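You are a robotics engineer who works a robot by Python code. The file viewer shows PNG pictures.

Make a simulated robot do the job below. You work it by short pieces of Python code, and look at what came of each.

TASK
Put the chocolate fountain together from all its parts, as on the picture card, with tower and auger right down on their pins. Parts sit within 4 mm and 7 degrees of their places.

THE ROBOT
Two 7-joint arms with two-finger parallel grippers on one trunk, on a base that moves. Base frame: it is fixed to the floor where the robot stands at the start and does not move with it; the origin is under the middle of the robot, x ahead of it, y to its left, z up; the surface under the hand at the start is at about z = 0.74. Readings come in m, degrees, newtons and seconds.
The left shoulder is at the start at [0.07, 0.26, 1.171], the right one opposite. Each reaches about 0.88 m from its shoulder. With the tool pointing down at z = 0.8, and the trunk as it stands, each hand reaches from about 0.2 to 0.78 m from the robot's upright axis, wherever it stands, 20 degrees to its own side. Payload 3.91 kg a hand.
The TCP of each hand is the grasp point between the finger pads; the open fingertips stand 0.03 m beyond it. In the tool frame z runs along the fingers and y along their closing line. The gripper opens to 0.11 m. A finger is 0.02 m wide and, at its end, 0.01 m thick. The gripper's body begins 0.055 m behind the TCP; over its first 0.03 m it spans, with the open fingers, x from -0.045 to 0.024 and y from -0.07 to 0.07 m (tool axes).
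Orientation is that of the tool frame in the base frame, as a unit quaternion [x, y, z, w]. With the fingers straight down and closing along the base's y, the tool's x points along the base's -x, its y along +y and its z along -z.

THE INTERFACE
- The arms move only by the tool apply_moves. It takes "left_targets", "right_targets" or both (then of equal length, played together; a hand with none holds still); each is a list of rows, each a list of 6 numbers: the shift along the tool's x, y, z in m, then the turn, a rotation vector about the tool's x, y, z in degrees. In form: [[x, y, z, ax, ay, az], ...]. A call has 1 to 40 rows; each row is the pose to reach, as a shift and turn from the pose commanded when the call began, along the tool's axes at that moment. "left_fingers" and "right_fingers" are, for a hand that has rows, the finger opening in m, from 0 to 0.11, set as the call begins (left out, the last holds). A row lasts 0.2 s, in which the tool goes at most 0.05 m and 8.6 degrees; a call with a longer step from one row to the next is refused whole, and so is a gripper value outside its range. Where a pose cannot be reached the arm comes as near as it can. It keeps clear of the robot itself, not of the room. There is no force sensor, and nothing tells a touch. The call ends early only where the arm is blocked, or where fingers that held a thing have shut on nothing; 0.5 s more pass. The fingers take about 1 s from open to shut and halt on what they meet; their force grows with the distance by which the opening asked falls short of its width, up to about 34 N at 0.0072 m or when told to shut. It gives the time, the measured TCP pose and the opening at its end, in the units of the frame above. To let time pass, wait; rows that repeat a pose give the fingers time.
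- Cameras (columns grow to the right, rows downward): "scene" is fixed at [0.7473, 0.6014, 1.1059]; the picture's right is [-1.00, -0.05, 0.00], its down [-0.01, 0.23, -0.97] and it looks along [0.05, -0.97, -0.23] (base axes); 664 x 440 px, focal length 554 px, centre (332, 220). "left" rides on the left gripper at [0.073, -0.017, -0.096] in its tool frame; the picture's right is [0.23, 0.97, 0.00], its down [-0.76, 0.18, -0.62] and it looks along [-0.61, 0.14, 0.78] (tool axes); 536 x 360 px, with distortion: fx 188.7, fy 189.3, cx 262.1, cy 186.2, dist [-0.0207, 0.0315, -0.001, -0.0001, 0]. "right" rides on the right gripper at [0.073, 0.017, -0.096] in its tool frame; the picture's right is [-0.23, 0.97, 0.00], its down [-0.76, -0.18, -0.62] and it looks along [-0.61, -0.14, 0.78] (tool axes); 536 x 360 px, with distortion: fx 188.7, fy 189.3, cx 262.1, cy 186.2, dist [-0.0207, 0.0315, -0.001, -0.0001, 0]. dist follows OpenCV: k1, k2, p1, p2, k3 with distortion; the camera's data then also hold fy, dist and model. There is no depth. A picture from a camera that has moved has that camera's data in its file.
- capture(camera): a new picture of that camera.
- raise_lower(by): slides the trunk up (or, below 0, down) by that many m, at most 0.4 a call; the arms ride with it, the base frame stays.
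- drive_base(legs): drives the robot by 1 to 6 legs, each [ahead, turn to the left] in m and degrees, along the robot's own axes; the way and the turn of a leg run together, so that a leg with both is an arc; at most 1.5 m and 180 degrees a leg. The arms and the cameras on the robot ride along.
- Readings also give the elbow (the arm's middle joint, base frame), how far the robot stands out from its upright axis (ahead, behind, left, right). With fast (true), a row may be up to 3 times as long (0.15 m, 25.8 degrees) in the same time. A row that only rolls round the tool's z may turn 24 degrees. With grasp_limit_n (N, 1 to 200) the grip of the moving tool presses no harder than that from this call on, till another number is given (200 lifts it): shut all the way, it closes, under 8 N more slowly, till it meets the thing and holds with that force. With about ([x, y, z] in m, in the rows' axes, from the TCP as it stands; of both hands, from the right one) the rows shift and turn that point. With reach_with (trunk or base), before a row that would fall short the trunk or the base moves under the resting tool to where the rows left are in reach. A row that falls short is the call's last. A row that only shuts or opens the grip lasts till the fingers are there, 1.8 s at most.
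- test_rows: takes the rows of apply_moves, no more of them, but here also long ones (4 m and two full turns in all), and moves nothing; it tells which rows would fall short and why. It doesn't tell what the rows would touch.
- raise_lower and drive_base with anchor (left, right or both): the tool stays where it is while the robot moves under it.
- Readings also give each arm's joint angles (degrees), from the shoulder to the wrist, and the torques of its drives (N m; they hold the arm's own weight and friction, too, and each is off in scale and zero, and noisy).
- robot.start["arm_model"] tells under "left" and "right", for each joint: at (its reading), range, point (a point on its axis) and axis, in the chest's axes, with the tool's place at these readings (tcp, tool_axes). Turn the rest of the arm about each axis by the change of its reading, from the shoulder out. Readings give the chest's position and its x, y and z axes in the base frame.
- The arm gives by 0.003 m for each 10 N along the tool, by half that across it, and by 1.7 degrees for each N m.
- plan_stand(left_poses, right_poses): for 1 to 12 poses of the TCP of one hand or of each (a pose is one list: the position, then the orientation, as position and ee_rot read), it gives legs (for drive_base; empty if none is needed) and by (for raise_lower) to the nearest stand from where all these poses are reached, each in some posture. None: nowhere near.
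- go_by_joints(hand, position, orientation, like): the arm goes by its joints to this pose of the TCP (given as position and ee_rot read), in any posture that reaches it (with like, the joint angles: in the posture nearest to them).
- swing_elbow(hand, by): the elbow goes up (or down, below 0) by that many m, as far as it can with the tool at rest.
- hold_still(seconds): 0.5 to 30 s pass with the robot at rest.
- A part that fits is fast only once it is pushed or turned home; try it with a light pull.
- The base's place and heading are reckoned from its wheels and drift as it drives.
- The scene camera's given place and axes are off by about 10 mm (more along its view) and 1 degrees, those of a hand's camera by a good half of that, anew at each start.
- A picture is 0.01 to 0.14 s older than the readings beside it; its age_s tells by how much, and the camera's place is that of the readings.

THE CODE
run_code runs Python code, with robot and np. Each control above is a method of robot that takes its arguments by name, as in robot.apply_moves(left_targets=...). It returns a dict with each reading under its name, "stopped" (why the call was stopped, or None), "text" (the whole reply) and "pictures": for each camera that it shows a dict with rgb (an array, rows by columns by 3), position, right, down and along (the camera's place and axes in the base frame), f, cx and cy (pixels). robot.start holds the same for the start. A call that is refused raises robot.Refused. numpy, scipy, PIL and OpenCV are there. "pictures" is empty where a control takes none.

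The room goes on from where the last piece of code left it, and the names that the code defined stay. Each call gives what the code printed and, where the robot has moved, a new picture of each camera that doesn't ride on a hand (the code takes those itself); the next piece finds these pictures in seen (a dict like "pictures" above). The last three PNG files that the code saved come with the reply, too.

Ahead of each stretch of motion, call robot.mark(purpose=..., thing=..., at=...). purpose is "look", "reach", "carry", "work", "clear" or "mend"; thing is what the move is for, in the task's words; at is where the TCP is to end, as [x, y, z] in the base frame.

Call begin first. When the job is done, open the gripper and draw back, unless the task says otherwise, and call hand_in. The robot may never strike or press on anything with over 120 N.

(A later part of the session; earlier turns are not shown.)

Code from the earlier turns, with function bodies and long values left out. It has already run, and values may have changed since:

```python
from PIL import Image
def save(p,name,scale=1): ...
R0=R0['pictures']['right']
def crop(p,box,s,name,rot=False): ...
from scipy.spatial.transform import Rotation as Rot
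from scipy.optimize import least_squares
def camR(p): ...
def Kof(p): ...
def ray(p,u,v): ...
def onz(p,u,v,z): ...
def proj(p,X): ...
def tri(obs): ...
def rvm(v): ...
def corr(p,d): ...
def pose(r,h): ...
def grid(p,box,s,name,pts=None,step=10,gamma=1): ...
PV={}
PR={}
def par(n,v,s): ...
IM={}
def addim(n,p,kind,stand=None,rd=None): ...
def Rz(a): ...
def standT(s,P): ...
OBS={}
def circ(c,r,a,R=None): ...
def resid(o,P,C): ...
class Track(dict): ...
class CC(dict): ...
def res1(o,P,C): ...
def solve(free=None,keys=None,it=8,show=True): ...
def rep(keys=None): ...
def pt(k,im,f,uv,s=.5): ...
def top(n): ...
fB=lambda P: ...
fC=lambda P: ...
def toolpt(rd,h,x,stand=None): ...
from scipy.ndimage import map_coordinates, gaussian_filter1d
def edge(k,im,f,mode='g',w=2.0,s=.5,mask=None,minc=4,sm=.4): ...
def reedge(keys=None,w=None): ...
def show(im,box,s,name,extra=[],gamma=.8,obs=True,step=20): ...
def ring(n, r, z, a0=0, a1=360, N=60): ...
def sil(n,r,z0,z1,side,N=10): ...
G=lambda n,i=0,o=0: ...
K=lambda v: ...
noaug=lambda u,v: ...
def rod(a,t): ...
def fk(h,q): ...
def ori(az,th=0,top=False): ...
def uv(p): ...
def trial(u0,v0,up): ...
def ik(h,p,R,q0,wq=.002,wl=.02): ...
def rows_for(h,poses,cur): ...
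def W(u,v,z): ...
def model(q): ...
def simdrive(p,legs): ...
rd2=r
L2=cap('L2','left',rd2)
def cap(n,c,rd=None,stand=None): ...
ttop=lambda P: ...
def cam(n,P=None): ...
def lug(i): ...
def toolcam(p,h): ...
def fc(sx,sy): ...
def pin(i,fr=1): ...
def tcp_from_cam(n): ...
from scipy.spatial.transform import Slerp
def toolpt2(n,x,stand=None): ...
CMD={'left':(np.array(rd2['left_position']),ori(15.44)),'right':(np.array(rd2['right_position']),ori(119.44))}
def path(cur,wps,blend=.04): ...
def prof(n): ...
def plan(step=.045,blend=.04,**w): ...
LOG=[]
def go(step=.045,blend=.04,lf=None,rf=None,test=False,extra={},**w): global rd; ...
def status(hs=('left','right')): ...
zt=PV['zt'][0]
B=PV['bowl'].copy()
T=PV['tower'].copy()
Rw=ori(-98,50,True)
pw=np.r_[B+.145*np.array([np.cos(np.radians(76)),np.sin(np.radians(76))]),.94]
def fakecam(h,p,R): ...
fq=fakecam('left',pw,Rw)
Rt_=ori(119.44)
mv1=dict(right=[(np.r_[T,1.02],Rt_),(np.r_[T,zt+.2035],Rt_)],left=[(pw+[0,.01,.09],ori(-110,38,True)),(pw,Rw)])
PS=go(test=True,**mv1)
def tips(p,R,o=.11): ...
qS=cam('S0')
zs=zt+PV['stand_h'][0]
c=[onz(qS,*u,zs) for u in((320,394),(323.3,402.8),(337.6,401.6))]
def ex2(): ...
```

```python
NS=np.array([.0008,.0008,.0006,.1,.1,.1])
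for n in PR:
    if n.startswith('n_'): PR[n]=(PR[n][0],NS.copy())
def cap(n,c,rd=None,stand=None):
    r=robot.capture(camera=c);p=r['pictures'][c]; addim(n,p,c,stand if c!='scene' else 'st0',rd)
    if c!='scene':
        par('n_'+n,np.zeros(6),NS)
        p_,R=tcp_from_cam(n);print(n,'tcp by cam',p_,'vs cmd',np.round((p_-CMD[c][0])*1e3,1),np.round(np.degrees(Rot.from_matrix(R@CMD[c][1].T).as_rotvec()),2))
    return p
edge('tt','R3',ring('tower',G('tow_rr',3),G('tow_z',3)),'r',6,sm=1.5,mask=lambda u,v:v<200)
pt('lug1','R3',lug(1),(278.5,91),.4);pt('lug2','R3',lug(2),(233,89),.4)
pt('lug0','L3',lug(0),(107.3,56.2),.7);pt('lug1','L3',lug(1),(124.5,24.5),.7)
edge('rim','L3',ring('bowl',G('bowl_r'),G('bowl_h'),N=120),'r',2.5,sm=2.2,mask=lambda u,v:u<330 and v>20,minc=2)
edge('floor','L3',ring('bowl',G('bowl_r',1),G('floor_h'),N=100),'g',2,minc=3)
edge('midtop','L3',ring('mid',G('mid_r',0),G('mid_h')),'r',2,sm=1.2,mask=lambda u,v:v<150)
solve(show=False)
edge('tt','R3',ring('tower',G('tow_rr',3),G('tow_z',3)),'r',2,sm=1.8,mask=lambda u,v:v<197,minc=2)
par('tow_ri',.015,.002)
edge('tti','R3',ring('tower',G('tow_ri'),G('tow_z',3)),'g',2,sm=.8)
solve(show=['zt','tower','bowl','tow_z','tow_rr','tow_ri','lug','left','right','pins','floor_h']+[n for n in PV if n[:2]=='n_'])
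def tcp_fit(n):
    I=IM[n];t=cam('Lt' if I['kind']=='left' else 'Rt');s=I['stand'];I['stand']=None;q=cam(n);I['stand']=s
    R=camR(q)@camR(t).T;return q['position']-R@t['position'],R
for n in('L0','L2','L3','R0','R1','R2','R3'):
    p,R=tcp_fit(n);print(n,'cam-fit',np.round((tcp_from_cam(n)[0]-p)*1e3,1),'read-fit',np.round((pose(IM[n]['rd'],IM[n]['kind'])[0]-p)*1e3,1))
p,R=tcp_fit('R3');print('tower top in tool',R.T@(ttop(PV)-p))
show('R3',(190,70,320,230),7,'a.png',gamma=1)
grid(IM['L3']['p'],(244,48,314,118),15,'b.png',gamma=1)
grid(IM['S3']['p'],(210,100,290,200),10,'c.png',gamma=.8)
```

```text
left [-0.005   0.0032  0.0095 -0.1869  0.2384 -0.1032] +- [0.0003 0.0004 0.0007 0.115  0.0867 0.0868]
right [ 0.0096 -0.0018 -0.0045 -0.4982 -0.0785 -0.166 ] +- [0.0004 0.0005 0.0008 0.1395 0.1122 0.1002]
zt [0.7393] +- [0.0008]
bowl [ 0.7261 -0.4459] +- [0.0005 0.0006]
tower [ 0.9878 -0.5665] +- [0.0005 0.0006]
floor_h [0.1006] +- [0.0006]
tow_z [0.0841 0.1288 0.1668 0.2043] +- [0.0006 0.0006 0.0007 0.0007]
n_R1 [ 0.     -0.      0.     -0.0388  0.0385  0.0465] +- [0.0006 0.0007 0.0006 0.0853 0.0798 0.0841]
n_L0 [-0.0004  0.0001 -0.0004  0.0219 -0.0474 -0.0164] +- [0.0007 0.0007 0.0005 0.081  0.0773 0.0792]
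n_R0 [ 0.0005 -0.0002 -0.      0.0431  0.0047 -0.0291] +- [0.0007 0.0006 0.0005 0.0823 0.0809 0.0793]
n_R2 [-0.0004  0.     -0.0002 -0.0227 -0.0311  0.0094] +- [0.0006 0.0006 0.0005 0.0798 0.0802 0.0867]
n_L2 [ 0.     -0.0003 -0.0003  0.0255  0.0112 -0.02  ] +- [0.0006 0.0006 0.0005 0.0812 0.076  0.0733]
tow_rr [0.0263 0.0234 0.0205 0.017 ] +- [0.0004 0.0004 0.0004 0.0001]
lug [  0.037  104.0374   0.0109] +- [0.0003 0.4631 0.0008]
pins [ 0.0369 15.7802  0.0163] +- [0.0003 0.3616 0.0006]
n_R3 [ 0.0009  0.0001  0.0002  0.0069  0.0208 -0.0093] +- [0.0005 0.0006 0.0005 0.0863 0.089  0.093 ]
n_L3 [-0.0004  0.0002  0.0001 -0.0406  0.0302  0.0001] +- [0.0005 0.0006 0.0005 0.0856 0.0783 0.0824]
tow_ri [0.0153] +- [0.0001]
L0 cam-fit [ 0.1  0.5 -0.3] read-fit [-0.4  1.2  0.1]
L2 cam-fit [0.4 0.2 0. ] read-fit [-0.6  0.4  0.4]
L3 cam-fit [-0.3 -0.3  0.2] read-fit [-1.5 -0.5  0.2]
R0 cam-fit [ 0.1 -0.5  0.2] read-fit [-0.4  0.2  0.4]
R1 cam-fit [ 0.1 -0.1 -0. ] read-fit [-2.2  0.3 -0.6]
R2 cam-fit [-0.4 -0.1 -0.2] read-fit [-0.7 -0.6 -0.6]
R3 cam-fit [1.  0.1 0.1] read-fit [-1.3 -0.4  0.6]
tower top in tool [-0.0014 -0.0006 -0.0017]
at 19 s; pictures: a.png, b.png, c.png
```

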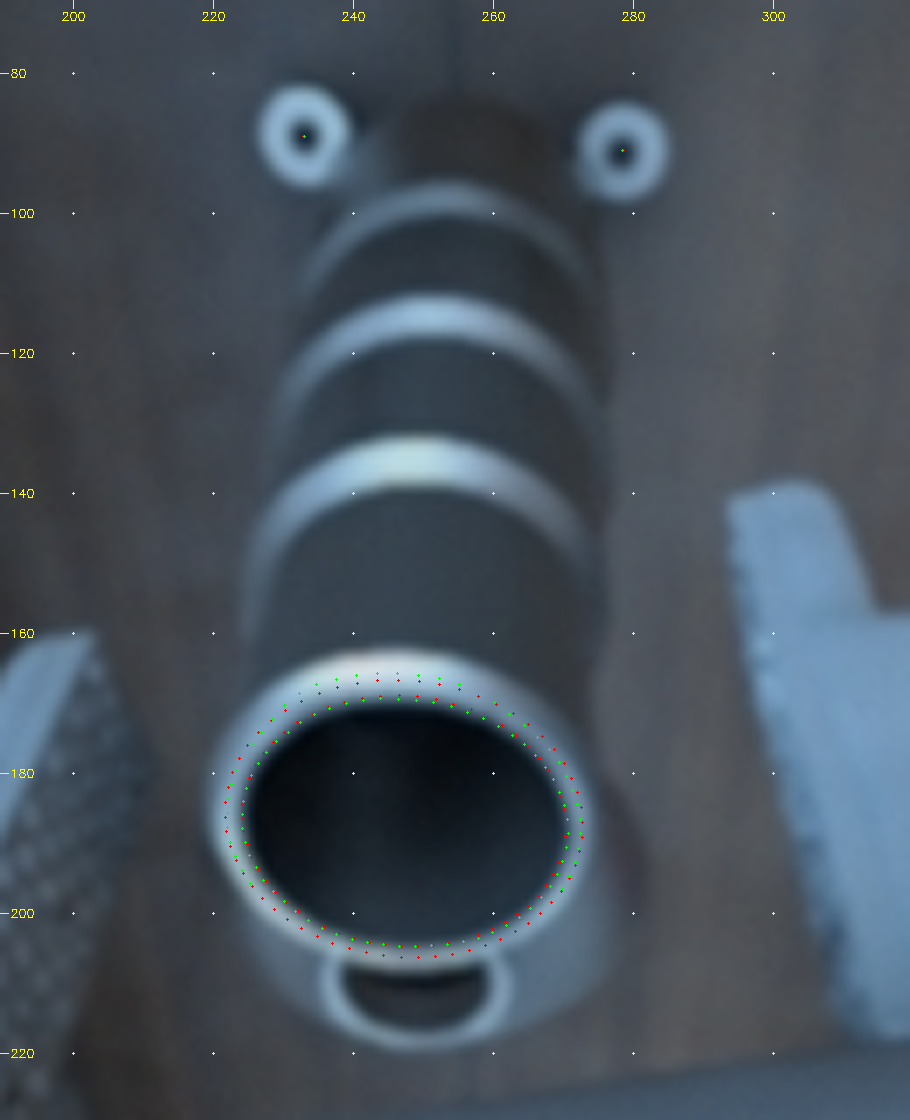

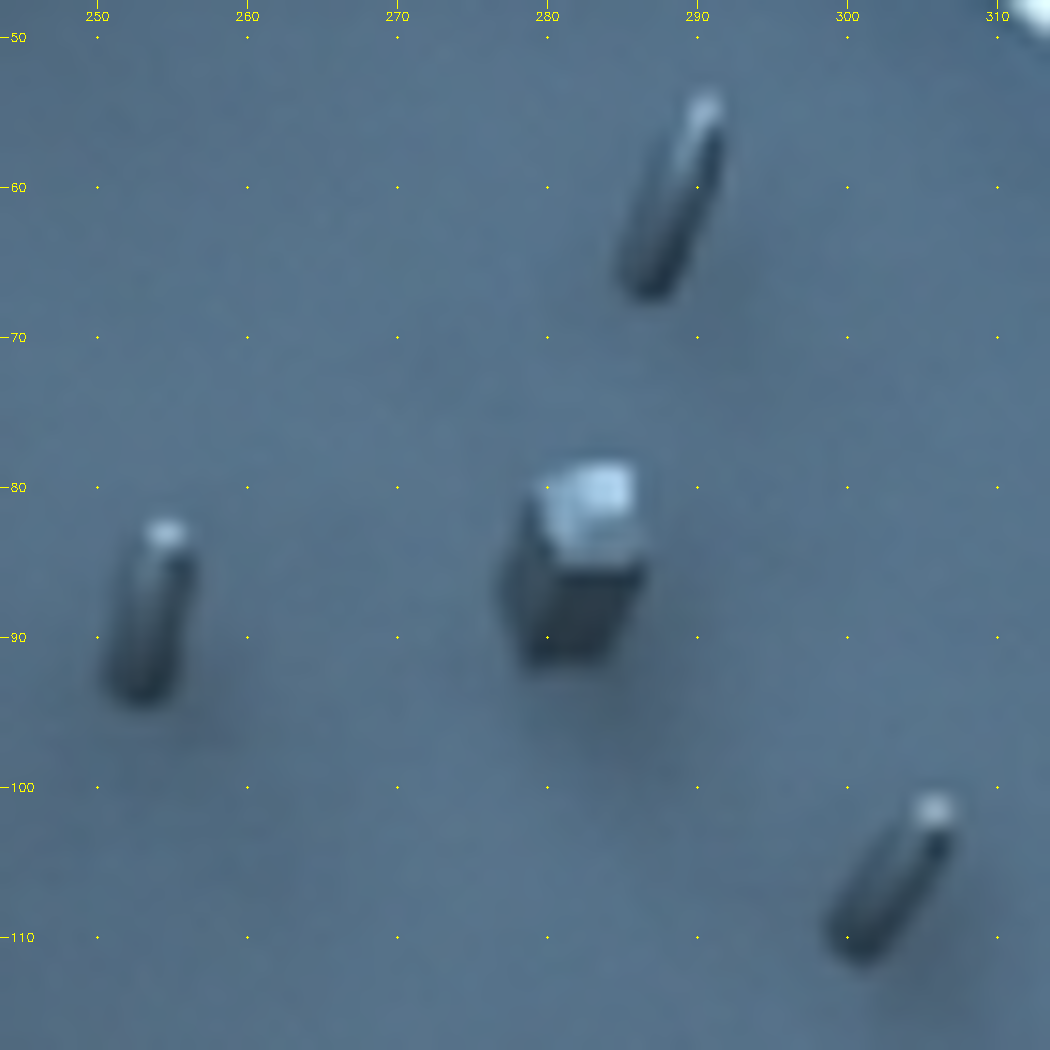

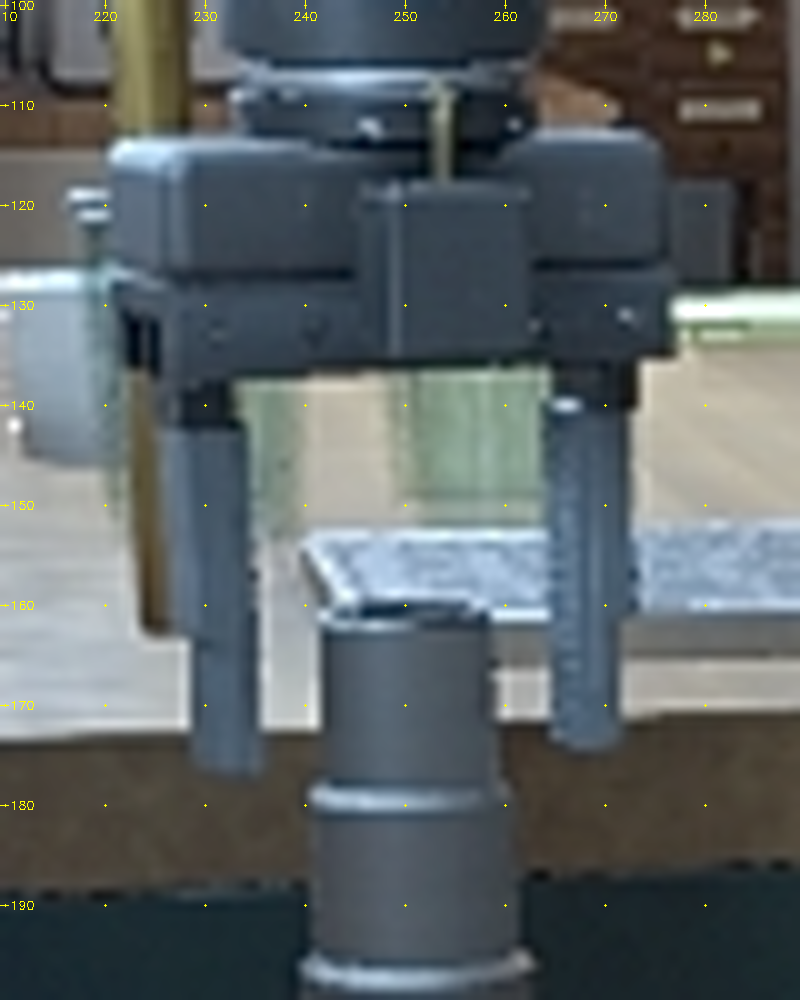

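```python
for i,u in enumerate([(254.6,83),(305.8,101.4),(290.5,54.8)]): pt('p%d'%i,'L3',pin(i),u,.25)
par('dp',[.004,16,.011,.015],np.array([.002,20,.004,.004]))
def dpc(k,t): return lambda P:circ(np.r_[P['bowl'],P['zt'][0]+P['floor_h'][0]+t*P['dp'][2]],P['dp'][0]*2**.5,np.array([P['dp'][1]+45+90*k]))
for k,t,u in[(0,1,(280.9,85.3)),(1,1,(286.7,85)),(0,0,(278.5,92.4)),(1,0,(284,91.7)),(3,0,(276.5,86.8)),(3,1,(279,79.8))]: pt('dp%d%d'%(k,t),'L3',dpc(k,t),u,.4)
pt('dpt','L3',lambda P:np.r_[P['bowl'],P['zt'][0]+P['floor_h'][0]+P['dp'][3]],(283.8,80.1),.3)
pt('dpt','L2',lambda P:np.r_[P['bowl'],P['zt'][0]+P['floor_h'][0]+P['dp'][3]],(231.3,15.2),.5)
solve(show=['dp','pins','bowl','floor_h','zt']);rep([k for k in OBS if 'dp' in k or ':p' in k])
p,R=CMD['right']
go(right=[(p+R@[-.001,-.0006,0],R)],rf=0.0)
cap('R4','right',rd);cap('L4','left',rd);cap('S4','scene',rd)
show('R4',(190,70,320,230),5,'a.png',model(cam('R4'))+ex2(),gamma=1)
```

```text
zt [0.7393] +- [0.0008]
bowl [ 0.7262 -0.4459] +- [0.0005 0.0006]
floor_h [0.1005] +- [0.0005]
pins [ 0.0368 16.0656  0.017 ] +- [0.0002 0.2425 0.0003]
dp [ 0.0039 15.7777  0.0123  0.016 ] +- [0.0002 2.3738 0.0004 0.0005]
L2:p0 [ 0.21 -0.16]
L2:p1 [ 0.05 -0.13]
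L0:p0 [ 0.07 -0.05]
L0:p1 [-0.43  0.15]
S0:p2 [ 0.14 -0.67]
R1:p0 [-0.2  -0.31]
R1:p1 [-0.03  0.21]
L3:p0 [0.04 0.04]
L3:p1 [0.03 0.19]
L3:p2 [0.14 0.1 ]
L3:dp01 [-0.01  0.27]
L3:dp11 [ 0.15 -0.14]
L3:dp00 [-0.31 -0.08]
L3:dp10 [-0.13 -0.11]
L3:dp30 [0.02 0.02]
L3:dp31 [0.13 0.02]
L3:dpt [0.09 0.04]
L2:dpt [0.04 0.05]
t 20.2 right [ 0.9878 -0.5655  0.9428] err mm [0.3 0.2 0.4] deg [-0.26  0.02  0.05] open 0.0367 
  q [108.5, 16.0, -128.9, 66.5, -65.5, 29.3, 36.7] tq [24.78, -0.97, 6.16, -4.97, -0.14, 0.01, -0.08] elb [0.7991, -0.713, 1.2698] chest [0.2968, -0.4982, 1.1713]
R4 tcp by cam [ 0.9887 -0.5664  0.9416] vs cmd [ 1.2 -0.7 -0.8] [-0.27  0.02  0.04]
L4 tcp by cam [ 0.7627 -0.3061  0.9403] vs cmd [ 1.7 -1.   0.3] [-0.19  0.11 -0.17]
at 20 s; pictures: scene, a.png
```

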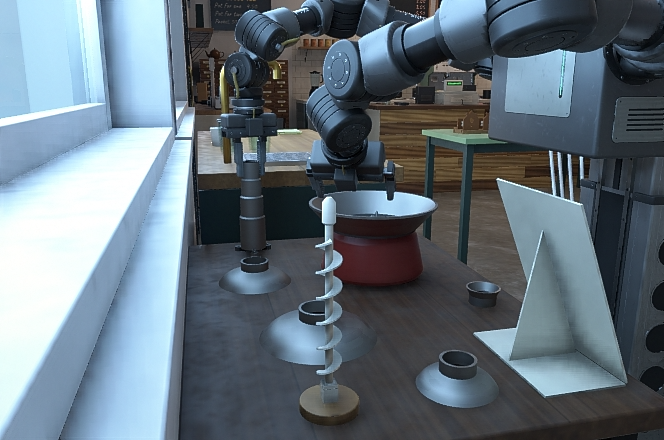

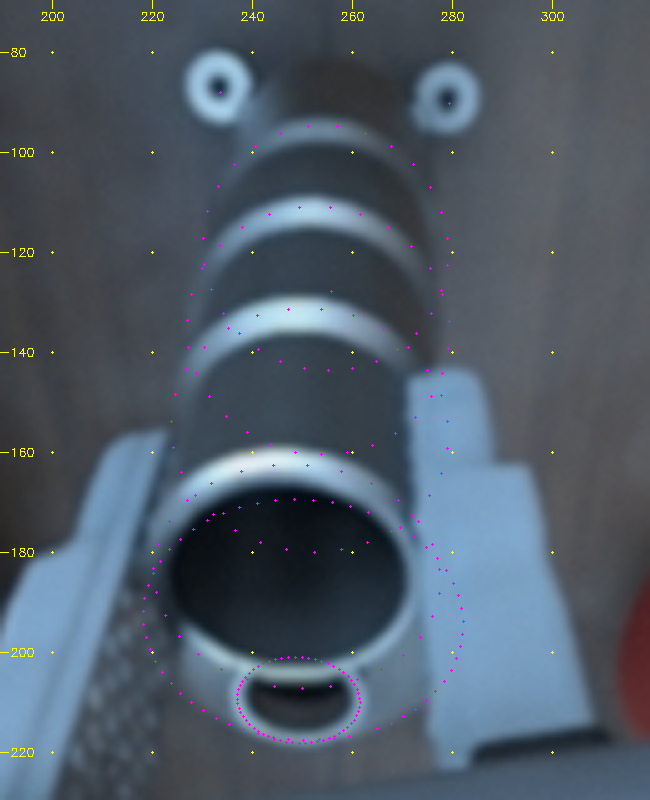

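```python
B=PV['bowl'].copy();T=PV['tower'].copy();zt=PV['zt'][0];zf=zt+PV['floor_h'][0]
pg,Rg=CMD['right'];off=pg-np.r_[T,zt]
dyaw=PV['pins'][1]+120-PV['lug'][1];Rp=Rz(dyaw)@Rg;pp=np.r_[B,zf]+off;print(dyaw,pp)
d=np.r_[B-T,0]
w=[(pg+[0,0,.05],Rg),(pg+d*.25+[0,0,.175],Rz(dyaw*.4)@Rg),(np.r_[pp[:2],pg[2]+.175],Rp),(pp+[0,0,.025],Rp)]
PS=go(test=True,right=w,step=.035)
for p,R in PS['right']: print(round(np.linalg.norm(p[:2]-B),3),round(p[2]-off[2],3),end='; ')
robot.mark(purpose='carry',thing='tower',at=list(map(float,pp)))
go(right=w,step=.035)
cap('R5','right',rd);cap('L5','left',rd);cap('S5','scene',rd)
show('R5',(190,50,320,210),6,'a.png',ex2(),gamma=1)
show('L5',(220,0,340,120),8,'b.png',ex2(),gamma=.8)
```

```text
32.02664152658387 [ 0.7259 -0.4451  1.0429]
16 rows: every row is in reach
0.288 0.752; 0.284 0.778; 0.275 0.809; 0.26 0.838; 0.243 0.866; 0.225 0.892; 0.202 0.909; 0.172 0.914; 0.139 0.914; 0.106 0.914; 0.073 0.914; 0.04 0.914; 0.015 0.906; 0.001 0.892; 0.001 0.874; 0.001 0.865; STOPPED stopped in row 6 (right hand): the held thing left the tool; the commanded pose is now the measured one t: 21.9
left_position: [0.7617, -0.3064, 0.94]
left_ee_rot: [-0.593, 0.684, -0.278, -0.321]
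left_opening: 0.1099
left_joint angles: [95.1, 30.2, -109.9, 96.1, -32.5, 36.8, -123.5]
left_joint torques: [19.48, 0.15, 9.87, -1.98, 1.4, 0.44, -0.28]
left_elbow: [0.579, 0.0225, 1.19]
right_position: [0.9418, -0.5441, 1.0822]
right_ee_rot: [0.901, -0.433, 0.001, 0.002]
right_opening: 0.0
right_joint angles: [124.3, 14.7, -126.2, 74.9, -73.9, 38.4, 31.7]
right_joint torques: [21.15, -0.93, 5.35, -5.19, 0.01, 0.06, -0.12]
right_elbow: [0.7585, -0.7138, 1.3654]
right joints allow a turn about the tool's z of: [140.0, -210.0]
trunk travel left (down, up): [-0.68, 0.26]
robot x, y, heading: [0.2997, -0.4985, 15.4]
stands out: [0.67, 0.284, 0.502, 0.415]
chest position: [0.2981, -0.4992, 1.1707]
chest axes: [[0.9639, 0.2662, -0.0008], [-0.2662, 0.9639, 0.0002], [0.0008, 0.0, 1.0]]
stopped in row 6 (right hand): the held thing left the tool; the commanded pose is now the measured one
t 21.9 right [ 0.9418 -0.5441  1.0822] err mm [215.9 -99.   14.3] deg [ -0.25  -0.05 -22.8 ] open 0.0 
  q [124.3, 14.7, -126.2, 74.9, -73.9, 38.4, 31.7] tq [21.15, -0.93, 5.35, -5.19, 0.01, 0.06, -0.12] elb [0.7585, -0.7138, 1.3654] chest [0.2981, -0.4992, 1.1707]
R5 tcp by cam [ 0.9416 -0.5437  1.082 ] vs cmd [215.7 -98.7  14.1] [ -0.22  -0.08 -22.72]
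L5 tcp by cam [ 0.763  -0.3062  0.9401] vs cmd [ 2.  -1.1  0.1] [-0.19  0.13 -0.17]
at 22 s; pictures: scene, a.png, b.png
```

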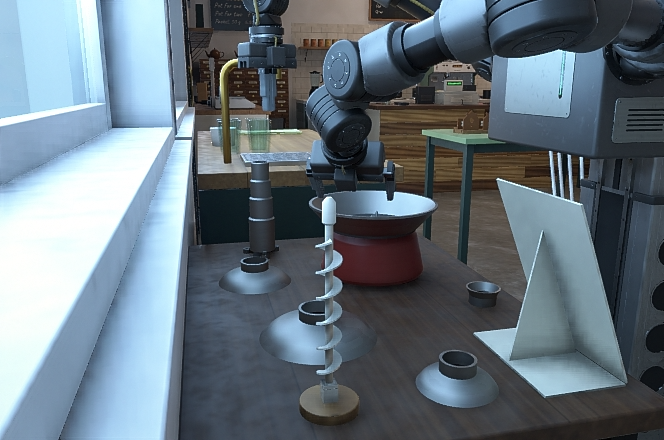

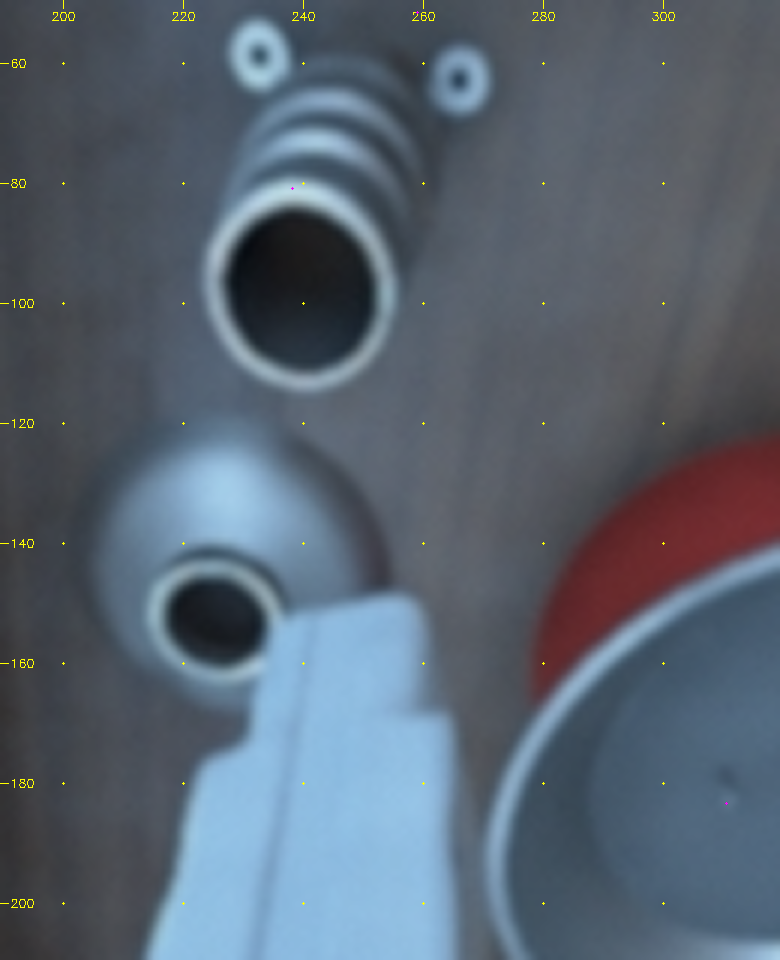

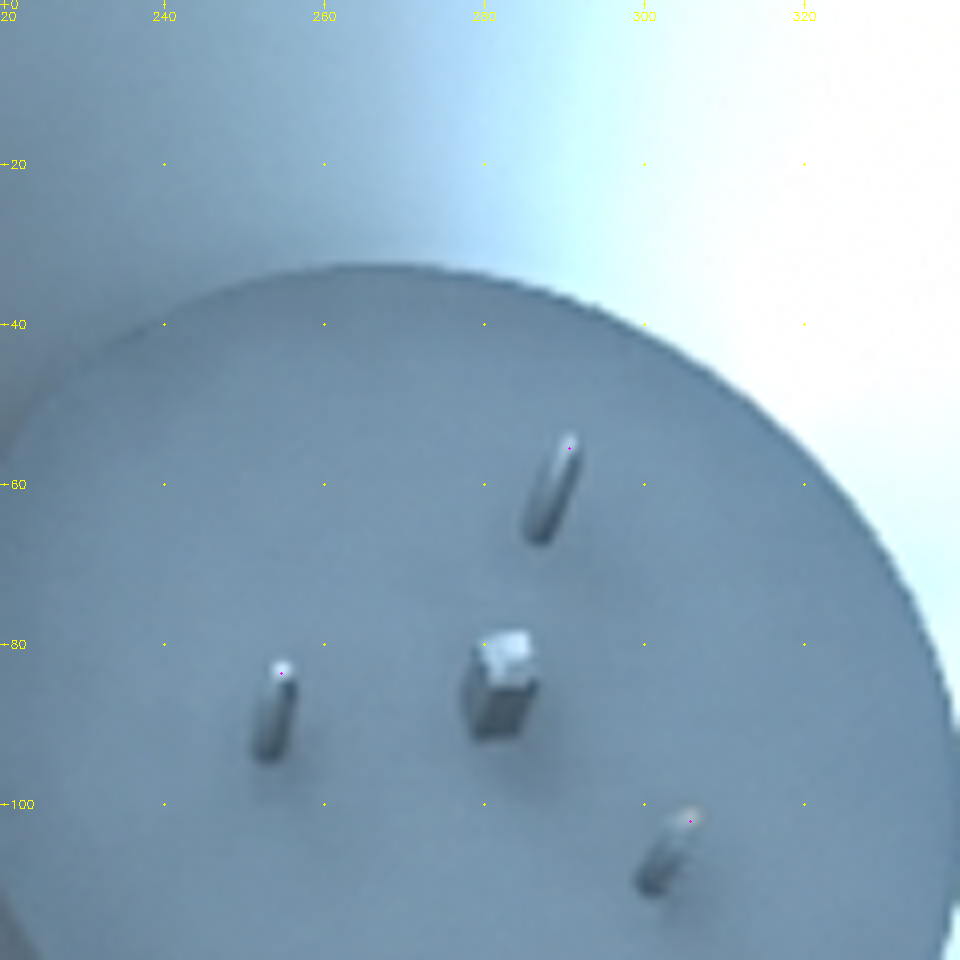

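```python
CMD['right']=pose(rd,'right')
def go(step=.045,blend=.04,lf=None,rf=None,test=False,extra={},**w):
    global rd
    PS=plan(step,blend,**w);a={h+'_targets':rows_for(h,PS[h],CMD[h]) for h in w}
    if test: print(len(list(PS.values())[0]),'rows:',robot.test_rows(**a)['text']); return PS
    if lf is not None:a['left_fingers']=lf
    if rf is not None:a['right_fingers']=rf
    rd=robot.apply_moves(**a,**extra)
    for h in w: CMD[h]=PS[h][-1] if not rd['stopped'] else pose(rd,h)
    LOG.append((dict(CMD),rd));status(w)
def grip(h,o,**k):
    global rd
    rd=robot.apply_moves(**{h+'_targets':[[0]*6],h+'_fingers':o},**k);LOG.append((dict(CMD),rd));status([h])
def OP(P,n): v=P[n]; return v[:3],rvm([v[3],v[4],0])@Rz(v[5])
def oring(n,r,z,a0=0,a1=360,N=60):
    def f(P,q):
        p,R=OP(P,n); d=R.T@(q['position']-p); a=np.degrees(np.arctan2(d[1],d[0]))
        return circ(p+R[:,2]*z(P),r(P),a+np.linspace(a0,a1,N),R)
    return f
def osil(n,r,z0,z1,side,N=10):
    def f(P,q):
        p,R=OP(P,n); d=(R.T@(q['position']-p))[:2]; a=np.arctan2(d[1],d[0])+side*np.arccos(r(P)/np.linalg.norm(d))
        return p+np.array([[r(P)*np.cos(a),r(P)*np.sin(a),z] for z in np.linspace(z0(P),z1(P),N)])@R.T
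    return f
def olug(n,i,fr=1):
    def f(P):
        p,R=OP(P,n); return circ(p+R[:,2]*P['lug'][2]*fr,P['lug'][0],np.array([120.*i]),R)
    return f
def oax(n,z):
    def f(P):
        p,R=OP(P,n); return p+R[:,2]*z(P)
    return f
par('tw5',[.972,-.56,zt,0,0,110],np.array([.03,.03,.0003,.05,.05,20]))
pt('lug1','R5',olug('tw5',1),(266.2,62.8),.4);pt('lug2','R5',olug('tw5',2),(232.7,58.6),.4);pt('tt0','R5',oax('tw5',G('tow_z',3)),(239.6,98),1)
solve(free=['tw5'],keys=[k for k in OBS if k.startswith('R5')]);del OBS['R5:tt0']
edge('tti','R5',oring('tw5',G('tow_ri'),G('tow_z',3)),'g',1.5,sm=.8)
edge('midtop','R5',ring('mid',G('mid_r',0),G('mid_h')),'r',2,mask=lambda u,v:u<230 or v<148)
edge('rim','R5',ring('bowl',G('bowl_r'),G('bowl_h'),N=120),'r',2.5,sm=1.5,mask=lambda u,v:v<205 and u<340,minc=2)
for i in range(4):
    z0=K(.025) if i==0 else G('tow_z',i-1,.008)
    for sd in(1,-1): edge('tow%d%d'%(i,sd),'S5',osil('tw5',G('tow_r',3-i),z0,G('tow_z',i,-.008),sd),'g',1.5,minc=2)
solve(free=['tw5','n_R5'],keys=[k for k in OBS if k[1:3]=='5:']);rep([k for k in OBS if k[1:3]=='5:'])
print(tcp_fit('R5'))
show('R5',(0,0,536,360),2,'a.png',gamma=1,step=40)
show('L5',(0,0,268,180),4,'b.png',[olug('tw5',i)(PV) for i in range(3)],gamma=.7)
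a=grid(IM['S4']['p'],(220,110,290,270),6,None,gamma=.8);b=grid(IM['S5']['p'],(220,110,290,270),6,None,gamma=.8);Image.fromarray(np.hstack([a,b])).save('c.png')
print(LOG[-2][1]['text'])
```

```text
tw5 [  0.9653  -0.5542   0.7393  -0.       0.0017 109.7565] +- [0.0005 0.0004 0.0003 0.0495 0.0496 0.7889]
n_R5 [-0.0002  0.0006 -0.0002 -0.0479 -0.0612  0.0368] +- [0.0004 0.0005 0.0005 0.0668 0.0693 0.0809]
tw5 [  0.9654  -0.5532   0.7392  -0.0129   0.0154 109.6878] +- [0.0002 0.0004 0.0003 0.0481 0.0456 0.7677]
R5:lug1 [-0.06  0.14]
R5:lug2 [-0.02  0.12]
R5:tti n=60 mean -0.32 rms 0.34
R5:midtop n=42 mean -0.05 rms 0.09
R5:rim n=34 mean 0.02 rms 0.12
S5:tow01 n=9 mean 0.05 rms 0.18
S5:tow0-1 n=10 mean 0.12 rms 0.23
S5:tow11 n=10 mean -0.03 rms 0.10
S5:tow1-1 n=10 mean 0.18 rms 0.29
S5:tow21 n=10 mean -0.07 rms 0.12
S5:tow2-1 n=9 mean -0.23 rms 0.55
S5:tow31 n=10 mean 0.04 rms 0.10
S5:tow3-1 n=10 mean -0.13 rms 0.31
(array([ 0.9417, -0.5433,  1.0826]), array([[ 0.625 , -0.7806,  0.0007],
       [-0.7806, -0.625 , -0.003 ],
       [ 0.0028,  0.0014, -1.    ]]))
t: 20.2
left_position: [0.7615, -0.3063, 0.9402]
left_ee_rot: [-0.593, 0.684, -0.278, -0.321]
left_opening: 0.1099
left_joint angles: [95.1, 30.2, -109.9, 96.0, -32.5, 36.8, -123.6]
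left_joint torques: [19.2, -0.67, 10.02, -2.04, 1.43, 0.45, -0.25]
left_elbow: [0.5771, 0.023, 1.19]
right_position: [0.9878, -0.5655, 0.9428]
right_ee_rot: [0.864, -0.504, 0.001, 0.002]
right_opening: 0.0367
right_joint angles: [108.5, 16.0, -128.9, 66.5, -65.5, 29.3, 36.7]
right_joint torques: [24.78, -0.97, 6.16, -4.97, -0.14, 0.01, -0.08]
right_elbow: [0.7991, -0.713, 1.2698]
right joints allow a turn about the tool's z of: [140.0, -220.0]
trunk travel left (down, up): [-0.68, 0.26]
robot x, y, heading: [0.2996, -0.4985, 15.4]
stands out: [0.708, 0.284, 0.502, 0.426]
chest position: [0.2968, -0.4982, 1.1713]
chest axes: [[0.9639, 0.2663, -0.0005], [-0.2663, 0.9639, 0.0], [0.0005, 0.0001, 1.0]]
at 22 s; pictures: a.png, b.png, c.png
```

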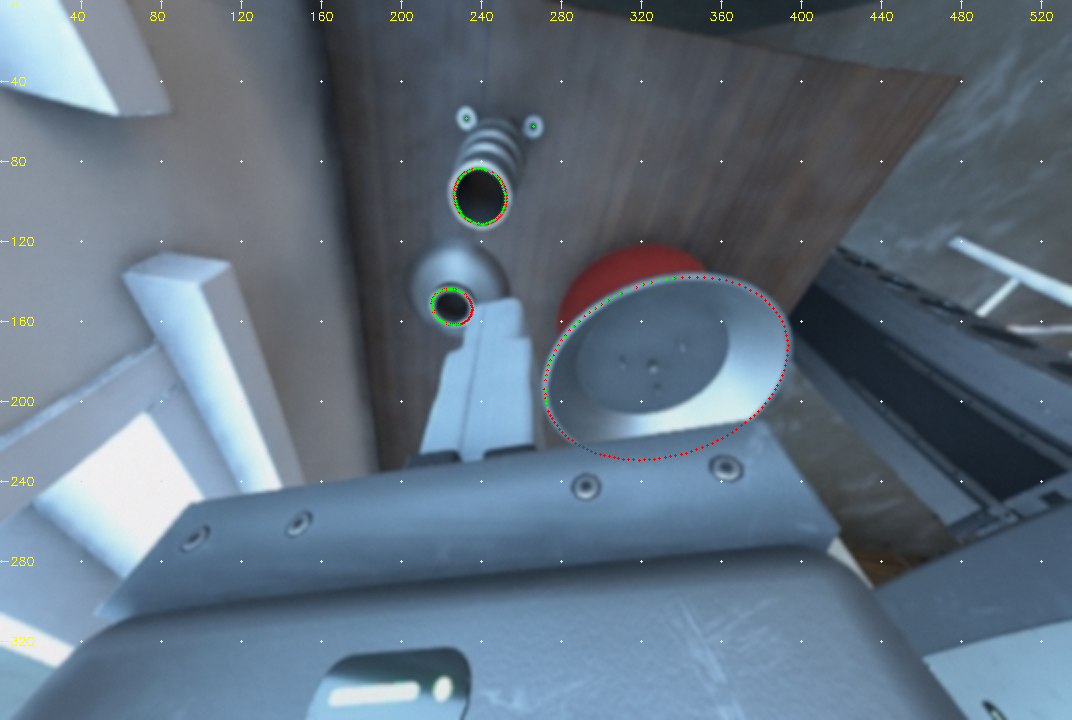

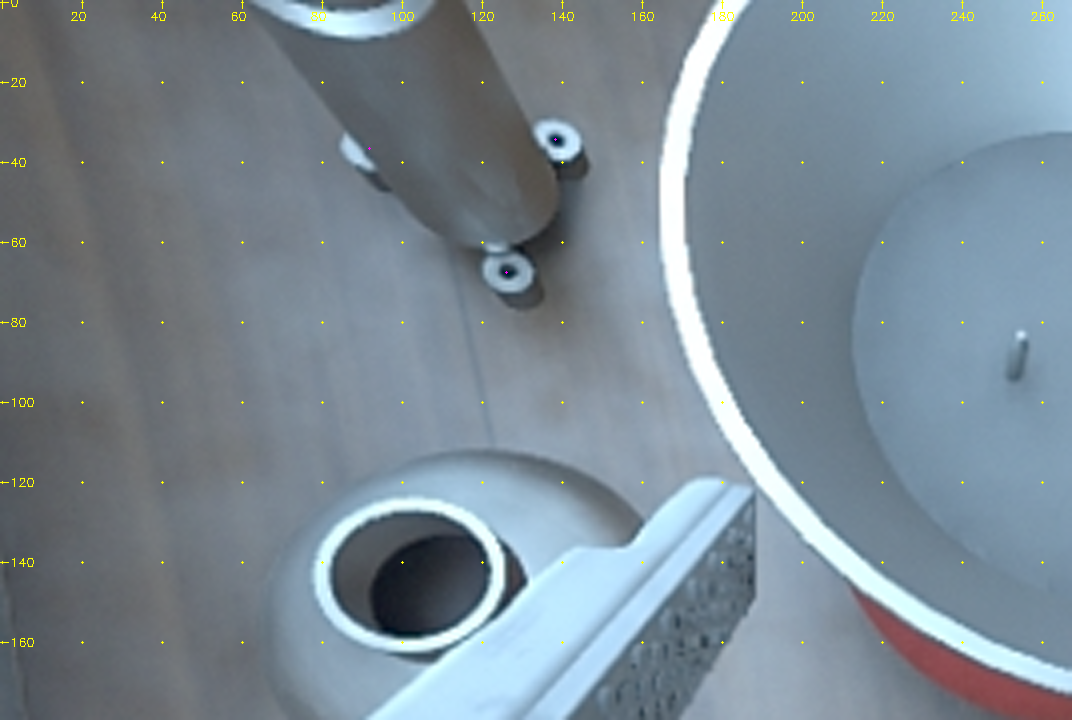

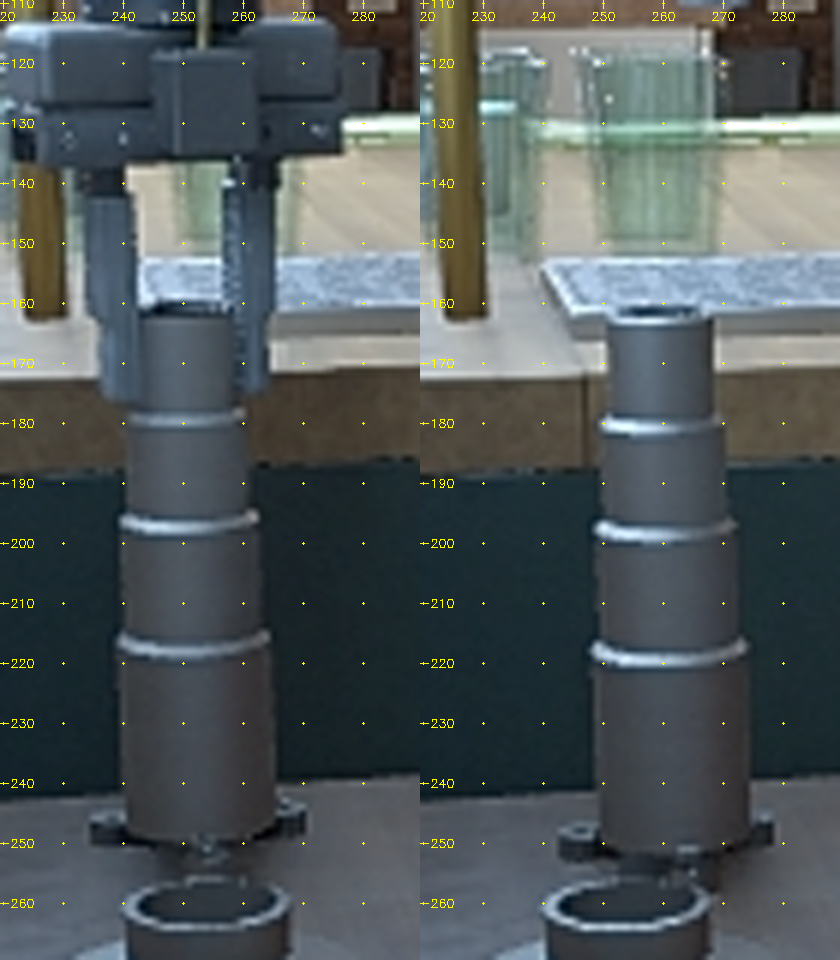

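```python
pt('lug0','L5',olug('tw5',0),(126.4,67.3),.3);pt('lug1','L5',olug('tw5',1),(138.6,34.4),.3)
for i,u in enumerate([(254.6,83),(305.8,101.4),(290.5,54.8)]): pt('p%d'%i,'L5',pin(i),u,.25)
edge('midtop','L5',ring('mid',G('mid_r',0),G('mid_h')),'r',2,sm=1.2,mask=lambda u,v:v<150)
solve(show=['tw5','lug','tow_z','tow_ri','zt','bowl'])
T=PV['tw5'][:2].copy();zt=PV['zt'][0];Rt_=ori(125)
pg=np.r_[T,zt+.1645]
robot.mark(purpose='mend',thing='tower',at=list(map(float,pg)))
go(right=[(np.r_[T,1.03],Rt_),(pg,Rt_)],rf=.075,step=.028)
cap('R6','right',rd);cap('S6','scene',rd)
def towmodel(n,q): return [oring(n,G('tow_rr',i),G('tow_z',i),-90,90,20)(PV,q) for i in range(3)]+[oring(n,G('tow_ri'),G('tow_z',3))(PV,q)]+[olug(n,i)(PV) for i in range(3)]
show('R6',(170,70,340,260),5,'a.png',towmodel('tw5',cam('R6')),gamma=1)
grid(IM['S6']['p'],(220,110,300,270),6,'b.png',gamma=.8)
```

```text
zt [0.7395] +- [0.0006]
bowl [ 0.7263 -0.4461] +- [0.0004 0.0005]
tow_z [0.0841 0.1288 0.1668 0.2043] +- [0.0006 0.0006 0.0006 0.0005]
lug [  0.037  104.0195   0.011 ] +- [0.0002 0.4601 0.0007]
tow_ri [0.0152] +- [0.0001]
tw5 [  0.9653  -0.5534   0.7392  -0.0134   0.0163 109.6584] +- [0.0004 0.0006 0.0003 0.0482 0.0456 0.4376]
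t 24.1 right [ 0.9635 -0.5511  0.9039] err mm [-1.8  2.3 -0.1] deg [-0.11 -0.2  -0.03] open 0.0753 
  q [105.7, 17.0, -127.1, 73.5, -62.4, 23.0, 37.8] tq [22.49, -0.73, 6.49, -3.69, 0.04, -0.11, -0.05] elb [0.805, -0.7181, 1.2524] chest [0.2977, -0.4994, 1.1709]
R6 tcp by cam [ 0.9646 -0.5505  0.9042] vs cmd [-0.7  2.8  0.3] [ 0.05 -0.25  0.08]
at 24 s; pictures: scene, a.png, b.png
```

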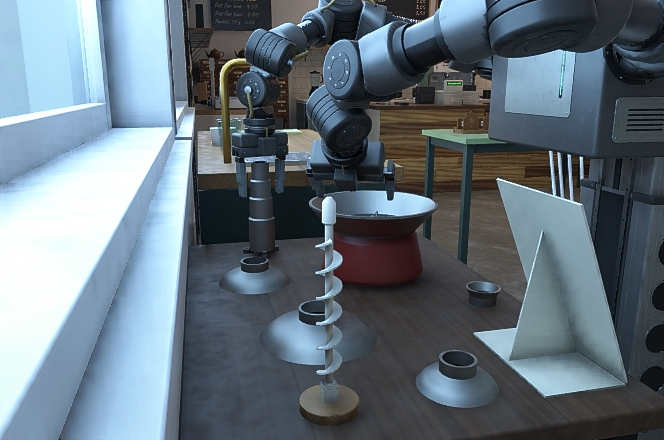

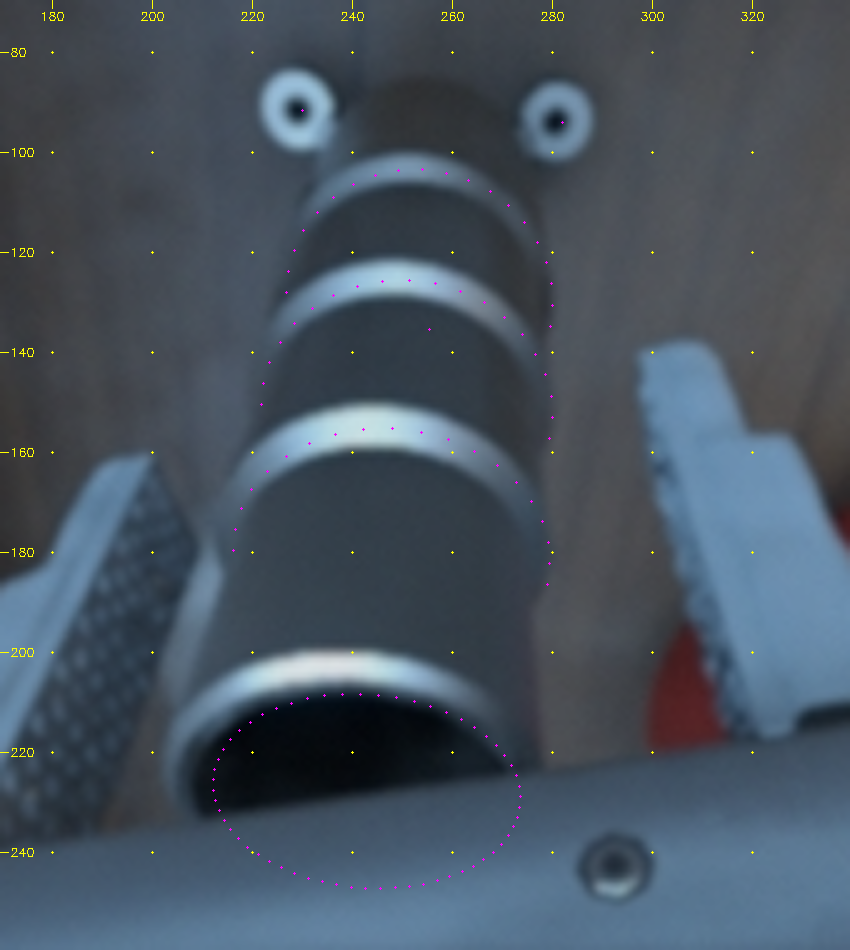

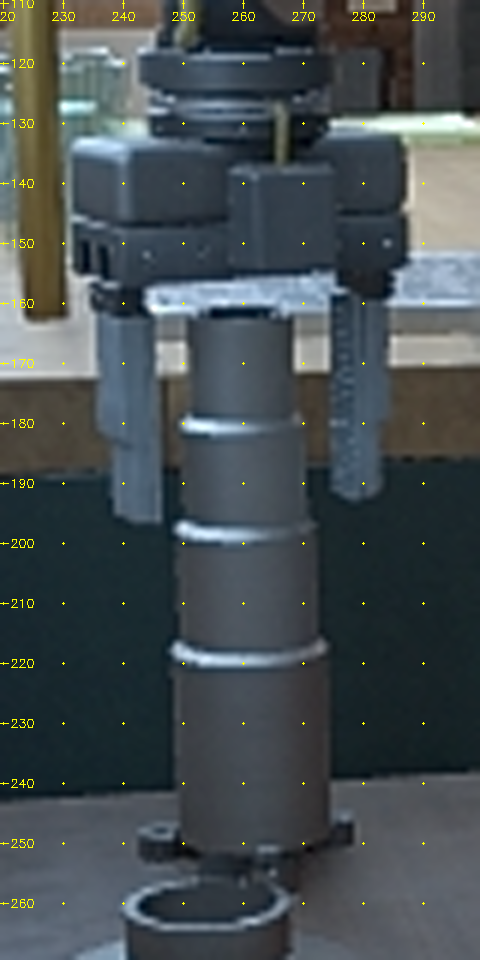

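```python
def blob(im,u,v,r=3.0,dark=True):
    # centre of a symmetric spot: maximise point symmetry
    g=IM[im]['p']['rgb'].astype(float).mean(2)
    xs,ys=np.meshgrid(np.arange(-r,r+.01,.5),np.arange(-r,r+.01,.5));m=xs**2+ys**2<=r*r;xs,ys=xs[m],ys[m]
    x0,y0=int(u)-12,int(v)-12;sub=g[max(y0,0):y0+25,max(x0,0):x0+25];x0=max(x0,0);y0=max(y0,0)
    def f(c): return map_coordinates(sub,[c[1]-y0+ys,c[0]-x0+xs],order=3,mode='nearest')-map_coordinates(sub,[c[1]-y0-ys,c[0]-x0-xs],order=3,mode='nearest')
    return least_squares(f,[u,v],diff_step=1e-4).x
def of(n): return [k for k in OBS if k.split(':')[0] in n]
pt('lug1','R6',olug('tw5',1),blob('R6',280.8,93.8,5),.3);pt('lug2','R6',olug('tw5',2),blob('R6',229,91.5,5),.3)
edge('tti','R6',oring('tw5',G('tow_ri'),G('tow_z',3),-80,80),'g',3.5,sm=.8,mask=lambda u,v:v<228-(u-210)*.15)
for i in range(3): edge('towr%d'%i,'R6',oring('tw5',G('tow_rr',i),G('tow_z',i),-60,60,24),'r',2.5,sm=1.5+i*.5,minc=1,s=.8)
solve(free=['n_R6'],keys=of(['R6']));reedge(of(['R6']),1.5);solve(free=['n_R6'],keys=of(['R6']));rep(of(['R6']))
p,R=tcp_fit('R6');e=np.r_[T,zt+.1645]-p;print(e,R.T@e,R[:,2])
# take the fitted pose as the estimate of the commanded one
CMD['right']=(p,R)
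go(right=[(np.r_[T,zt+.1645],ori(125))],rf=0.0)
tq0=np.array(rd['right_joint torques'])
cap('R7','right',rd)
p,R=CMD['right'];go(right=[(p+[0,0,.01],R)],rf=0.0,step=.004)
print(np.array(rd['right_joint torques'])-tq0)
cap('R8','right',rd);cap('L8','left',rd)
a=grid(IM['R7']['p'],(190,70,310,250),5,None);b=grid(IM['R8']['p'],(190,70,310,250),5,None);Image.fromarray(np.hstack([a,b])).save('a.png')
a=grid(IM['L5']['p'],(60,0,170,100),5,None,gamma=.7);b=grid(IM['L8']['p'],(60,0,170,100),5,None,gamma=.7);Image.fromarray(np.hstack([a,b])).save('b.png')
```

```text
n_R6 [ 0.0011  0.0007 -0.0014  0.0145  0.0516  0.0258] +- [0.0002 0.0001 0.0003 0.0731 0.0796 0.0829]
n_R6 [ 0.0013  0.0009 -0.0013  0.0452  0.0403  0.0079] +- [0.0002 0.0001 0.0003 0.0726 0.0792 0.0825]
R6:lug1 [0.17 0.03]
R6:lug2 [0.08 0.03]
R6:tti n=47 mean 0.09 rms 0.56
R6:towr0 n=23 mean -0.02 rms 0.19
R6:towr1 n=22 mean -0.15 rms 0.19
R6:towr2 n=22 mean -0.24 rms 0.29
[ 0.0019 -0.0021 -0.0018] [ 0.0028 -0.0003  0.0018] [ 0.004 -0.    -1.   ]
t 25.7 right [ 0.9646 -0.5537  0.9026] err mm [-0.7 -0.3 -1.4] deg [0.05 0.1  0.08] open 0.0424 
  q [105.3, 16.9, -127.4, 72.5, -62.5, 23.7, 36.9] tq [21.54, -0.28, 5.63, -3.77, 0.21, -0.08, -0.03] elb [0.8036, -0.7181, 1.2473] chest [0.2973, -0.4982, 1.17]
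R7 tcp by cam [ 0.9667 -0.5538  0.9016] vs cmd [ 1.3 -0.4 -2.4] [-0.11  0.1   0.15]
t 26.8 right [ 0.9668 -0.5529  0.9118] err mm [ 1.5  0.5 -2.2] deg [0.05 0.1  0.08] open 0.0424 
  q [106.3, 16.9, -127.2, 72.5, -63.3, 24.3, 36.6] tq [24.13, 0.07, 6.47, -3.7, -0.1, -0.02, -0.04] elb [0.8037, -0.7184, 1.2543] chest [0.2987, -0.4977, 1.1703]
[ 2.59  0.35  0.84  0.07 -0.31  0.06 -0.01]
R8 tcp by cam [ 0.9663 -0.5532  0.9115] vs cmd [ 1.   0.2 -2.4] [-0.03  0.11  0.1 ]
L8 tcp by cam [ 0.7628 -0.3061  0.9403] vs cmd [ 1.8 -1.   0.3] [-0.19  0.12 -0.17]
at 27 s; pictures: scene, a.png, b.png
```

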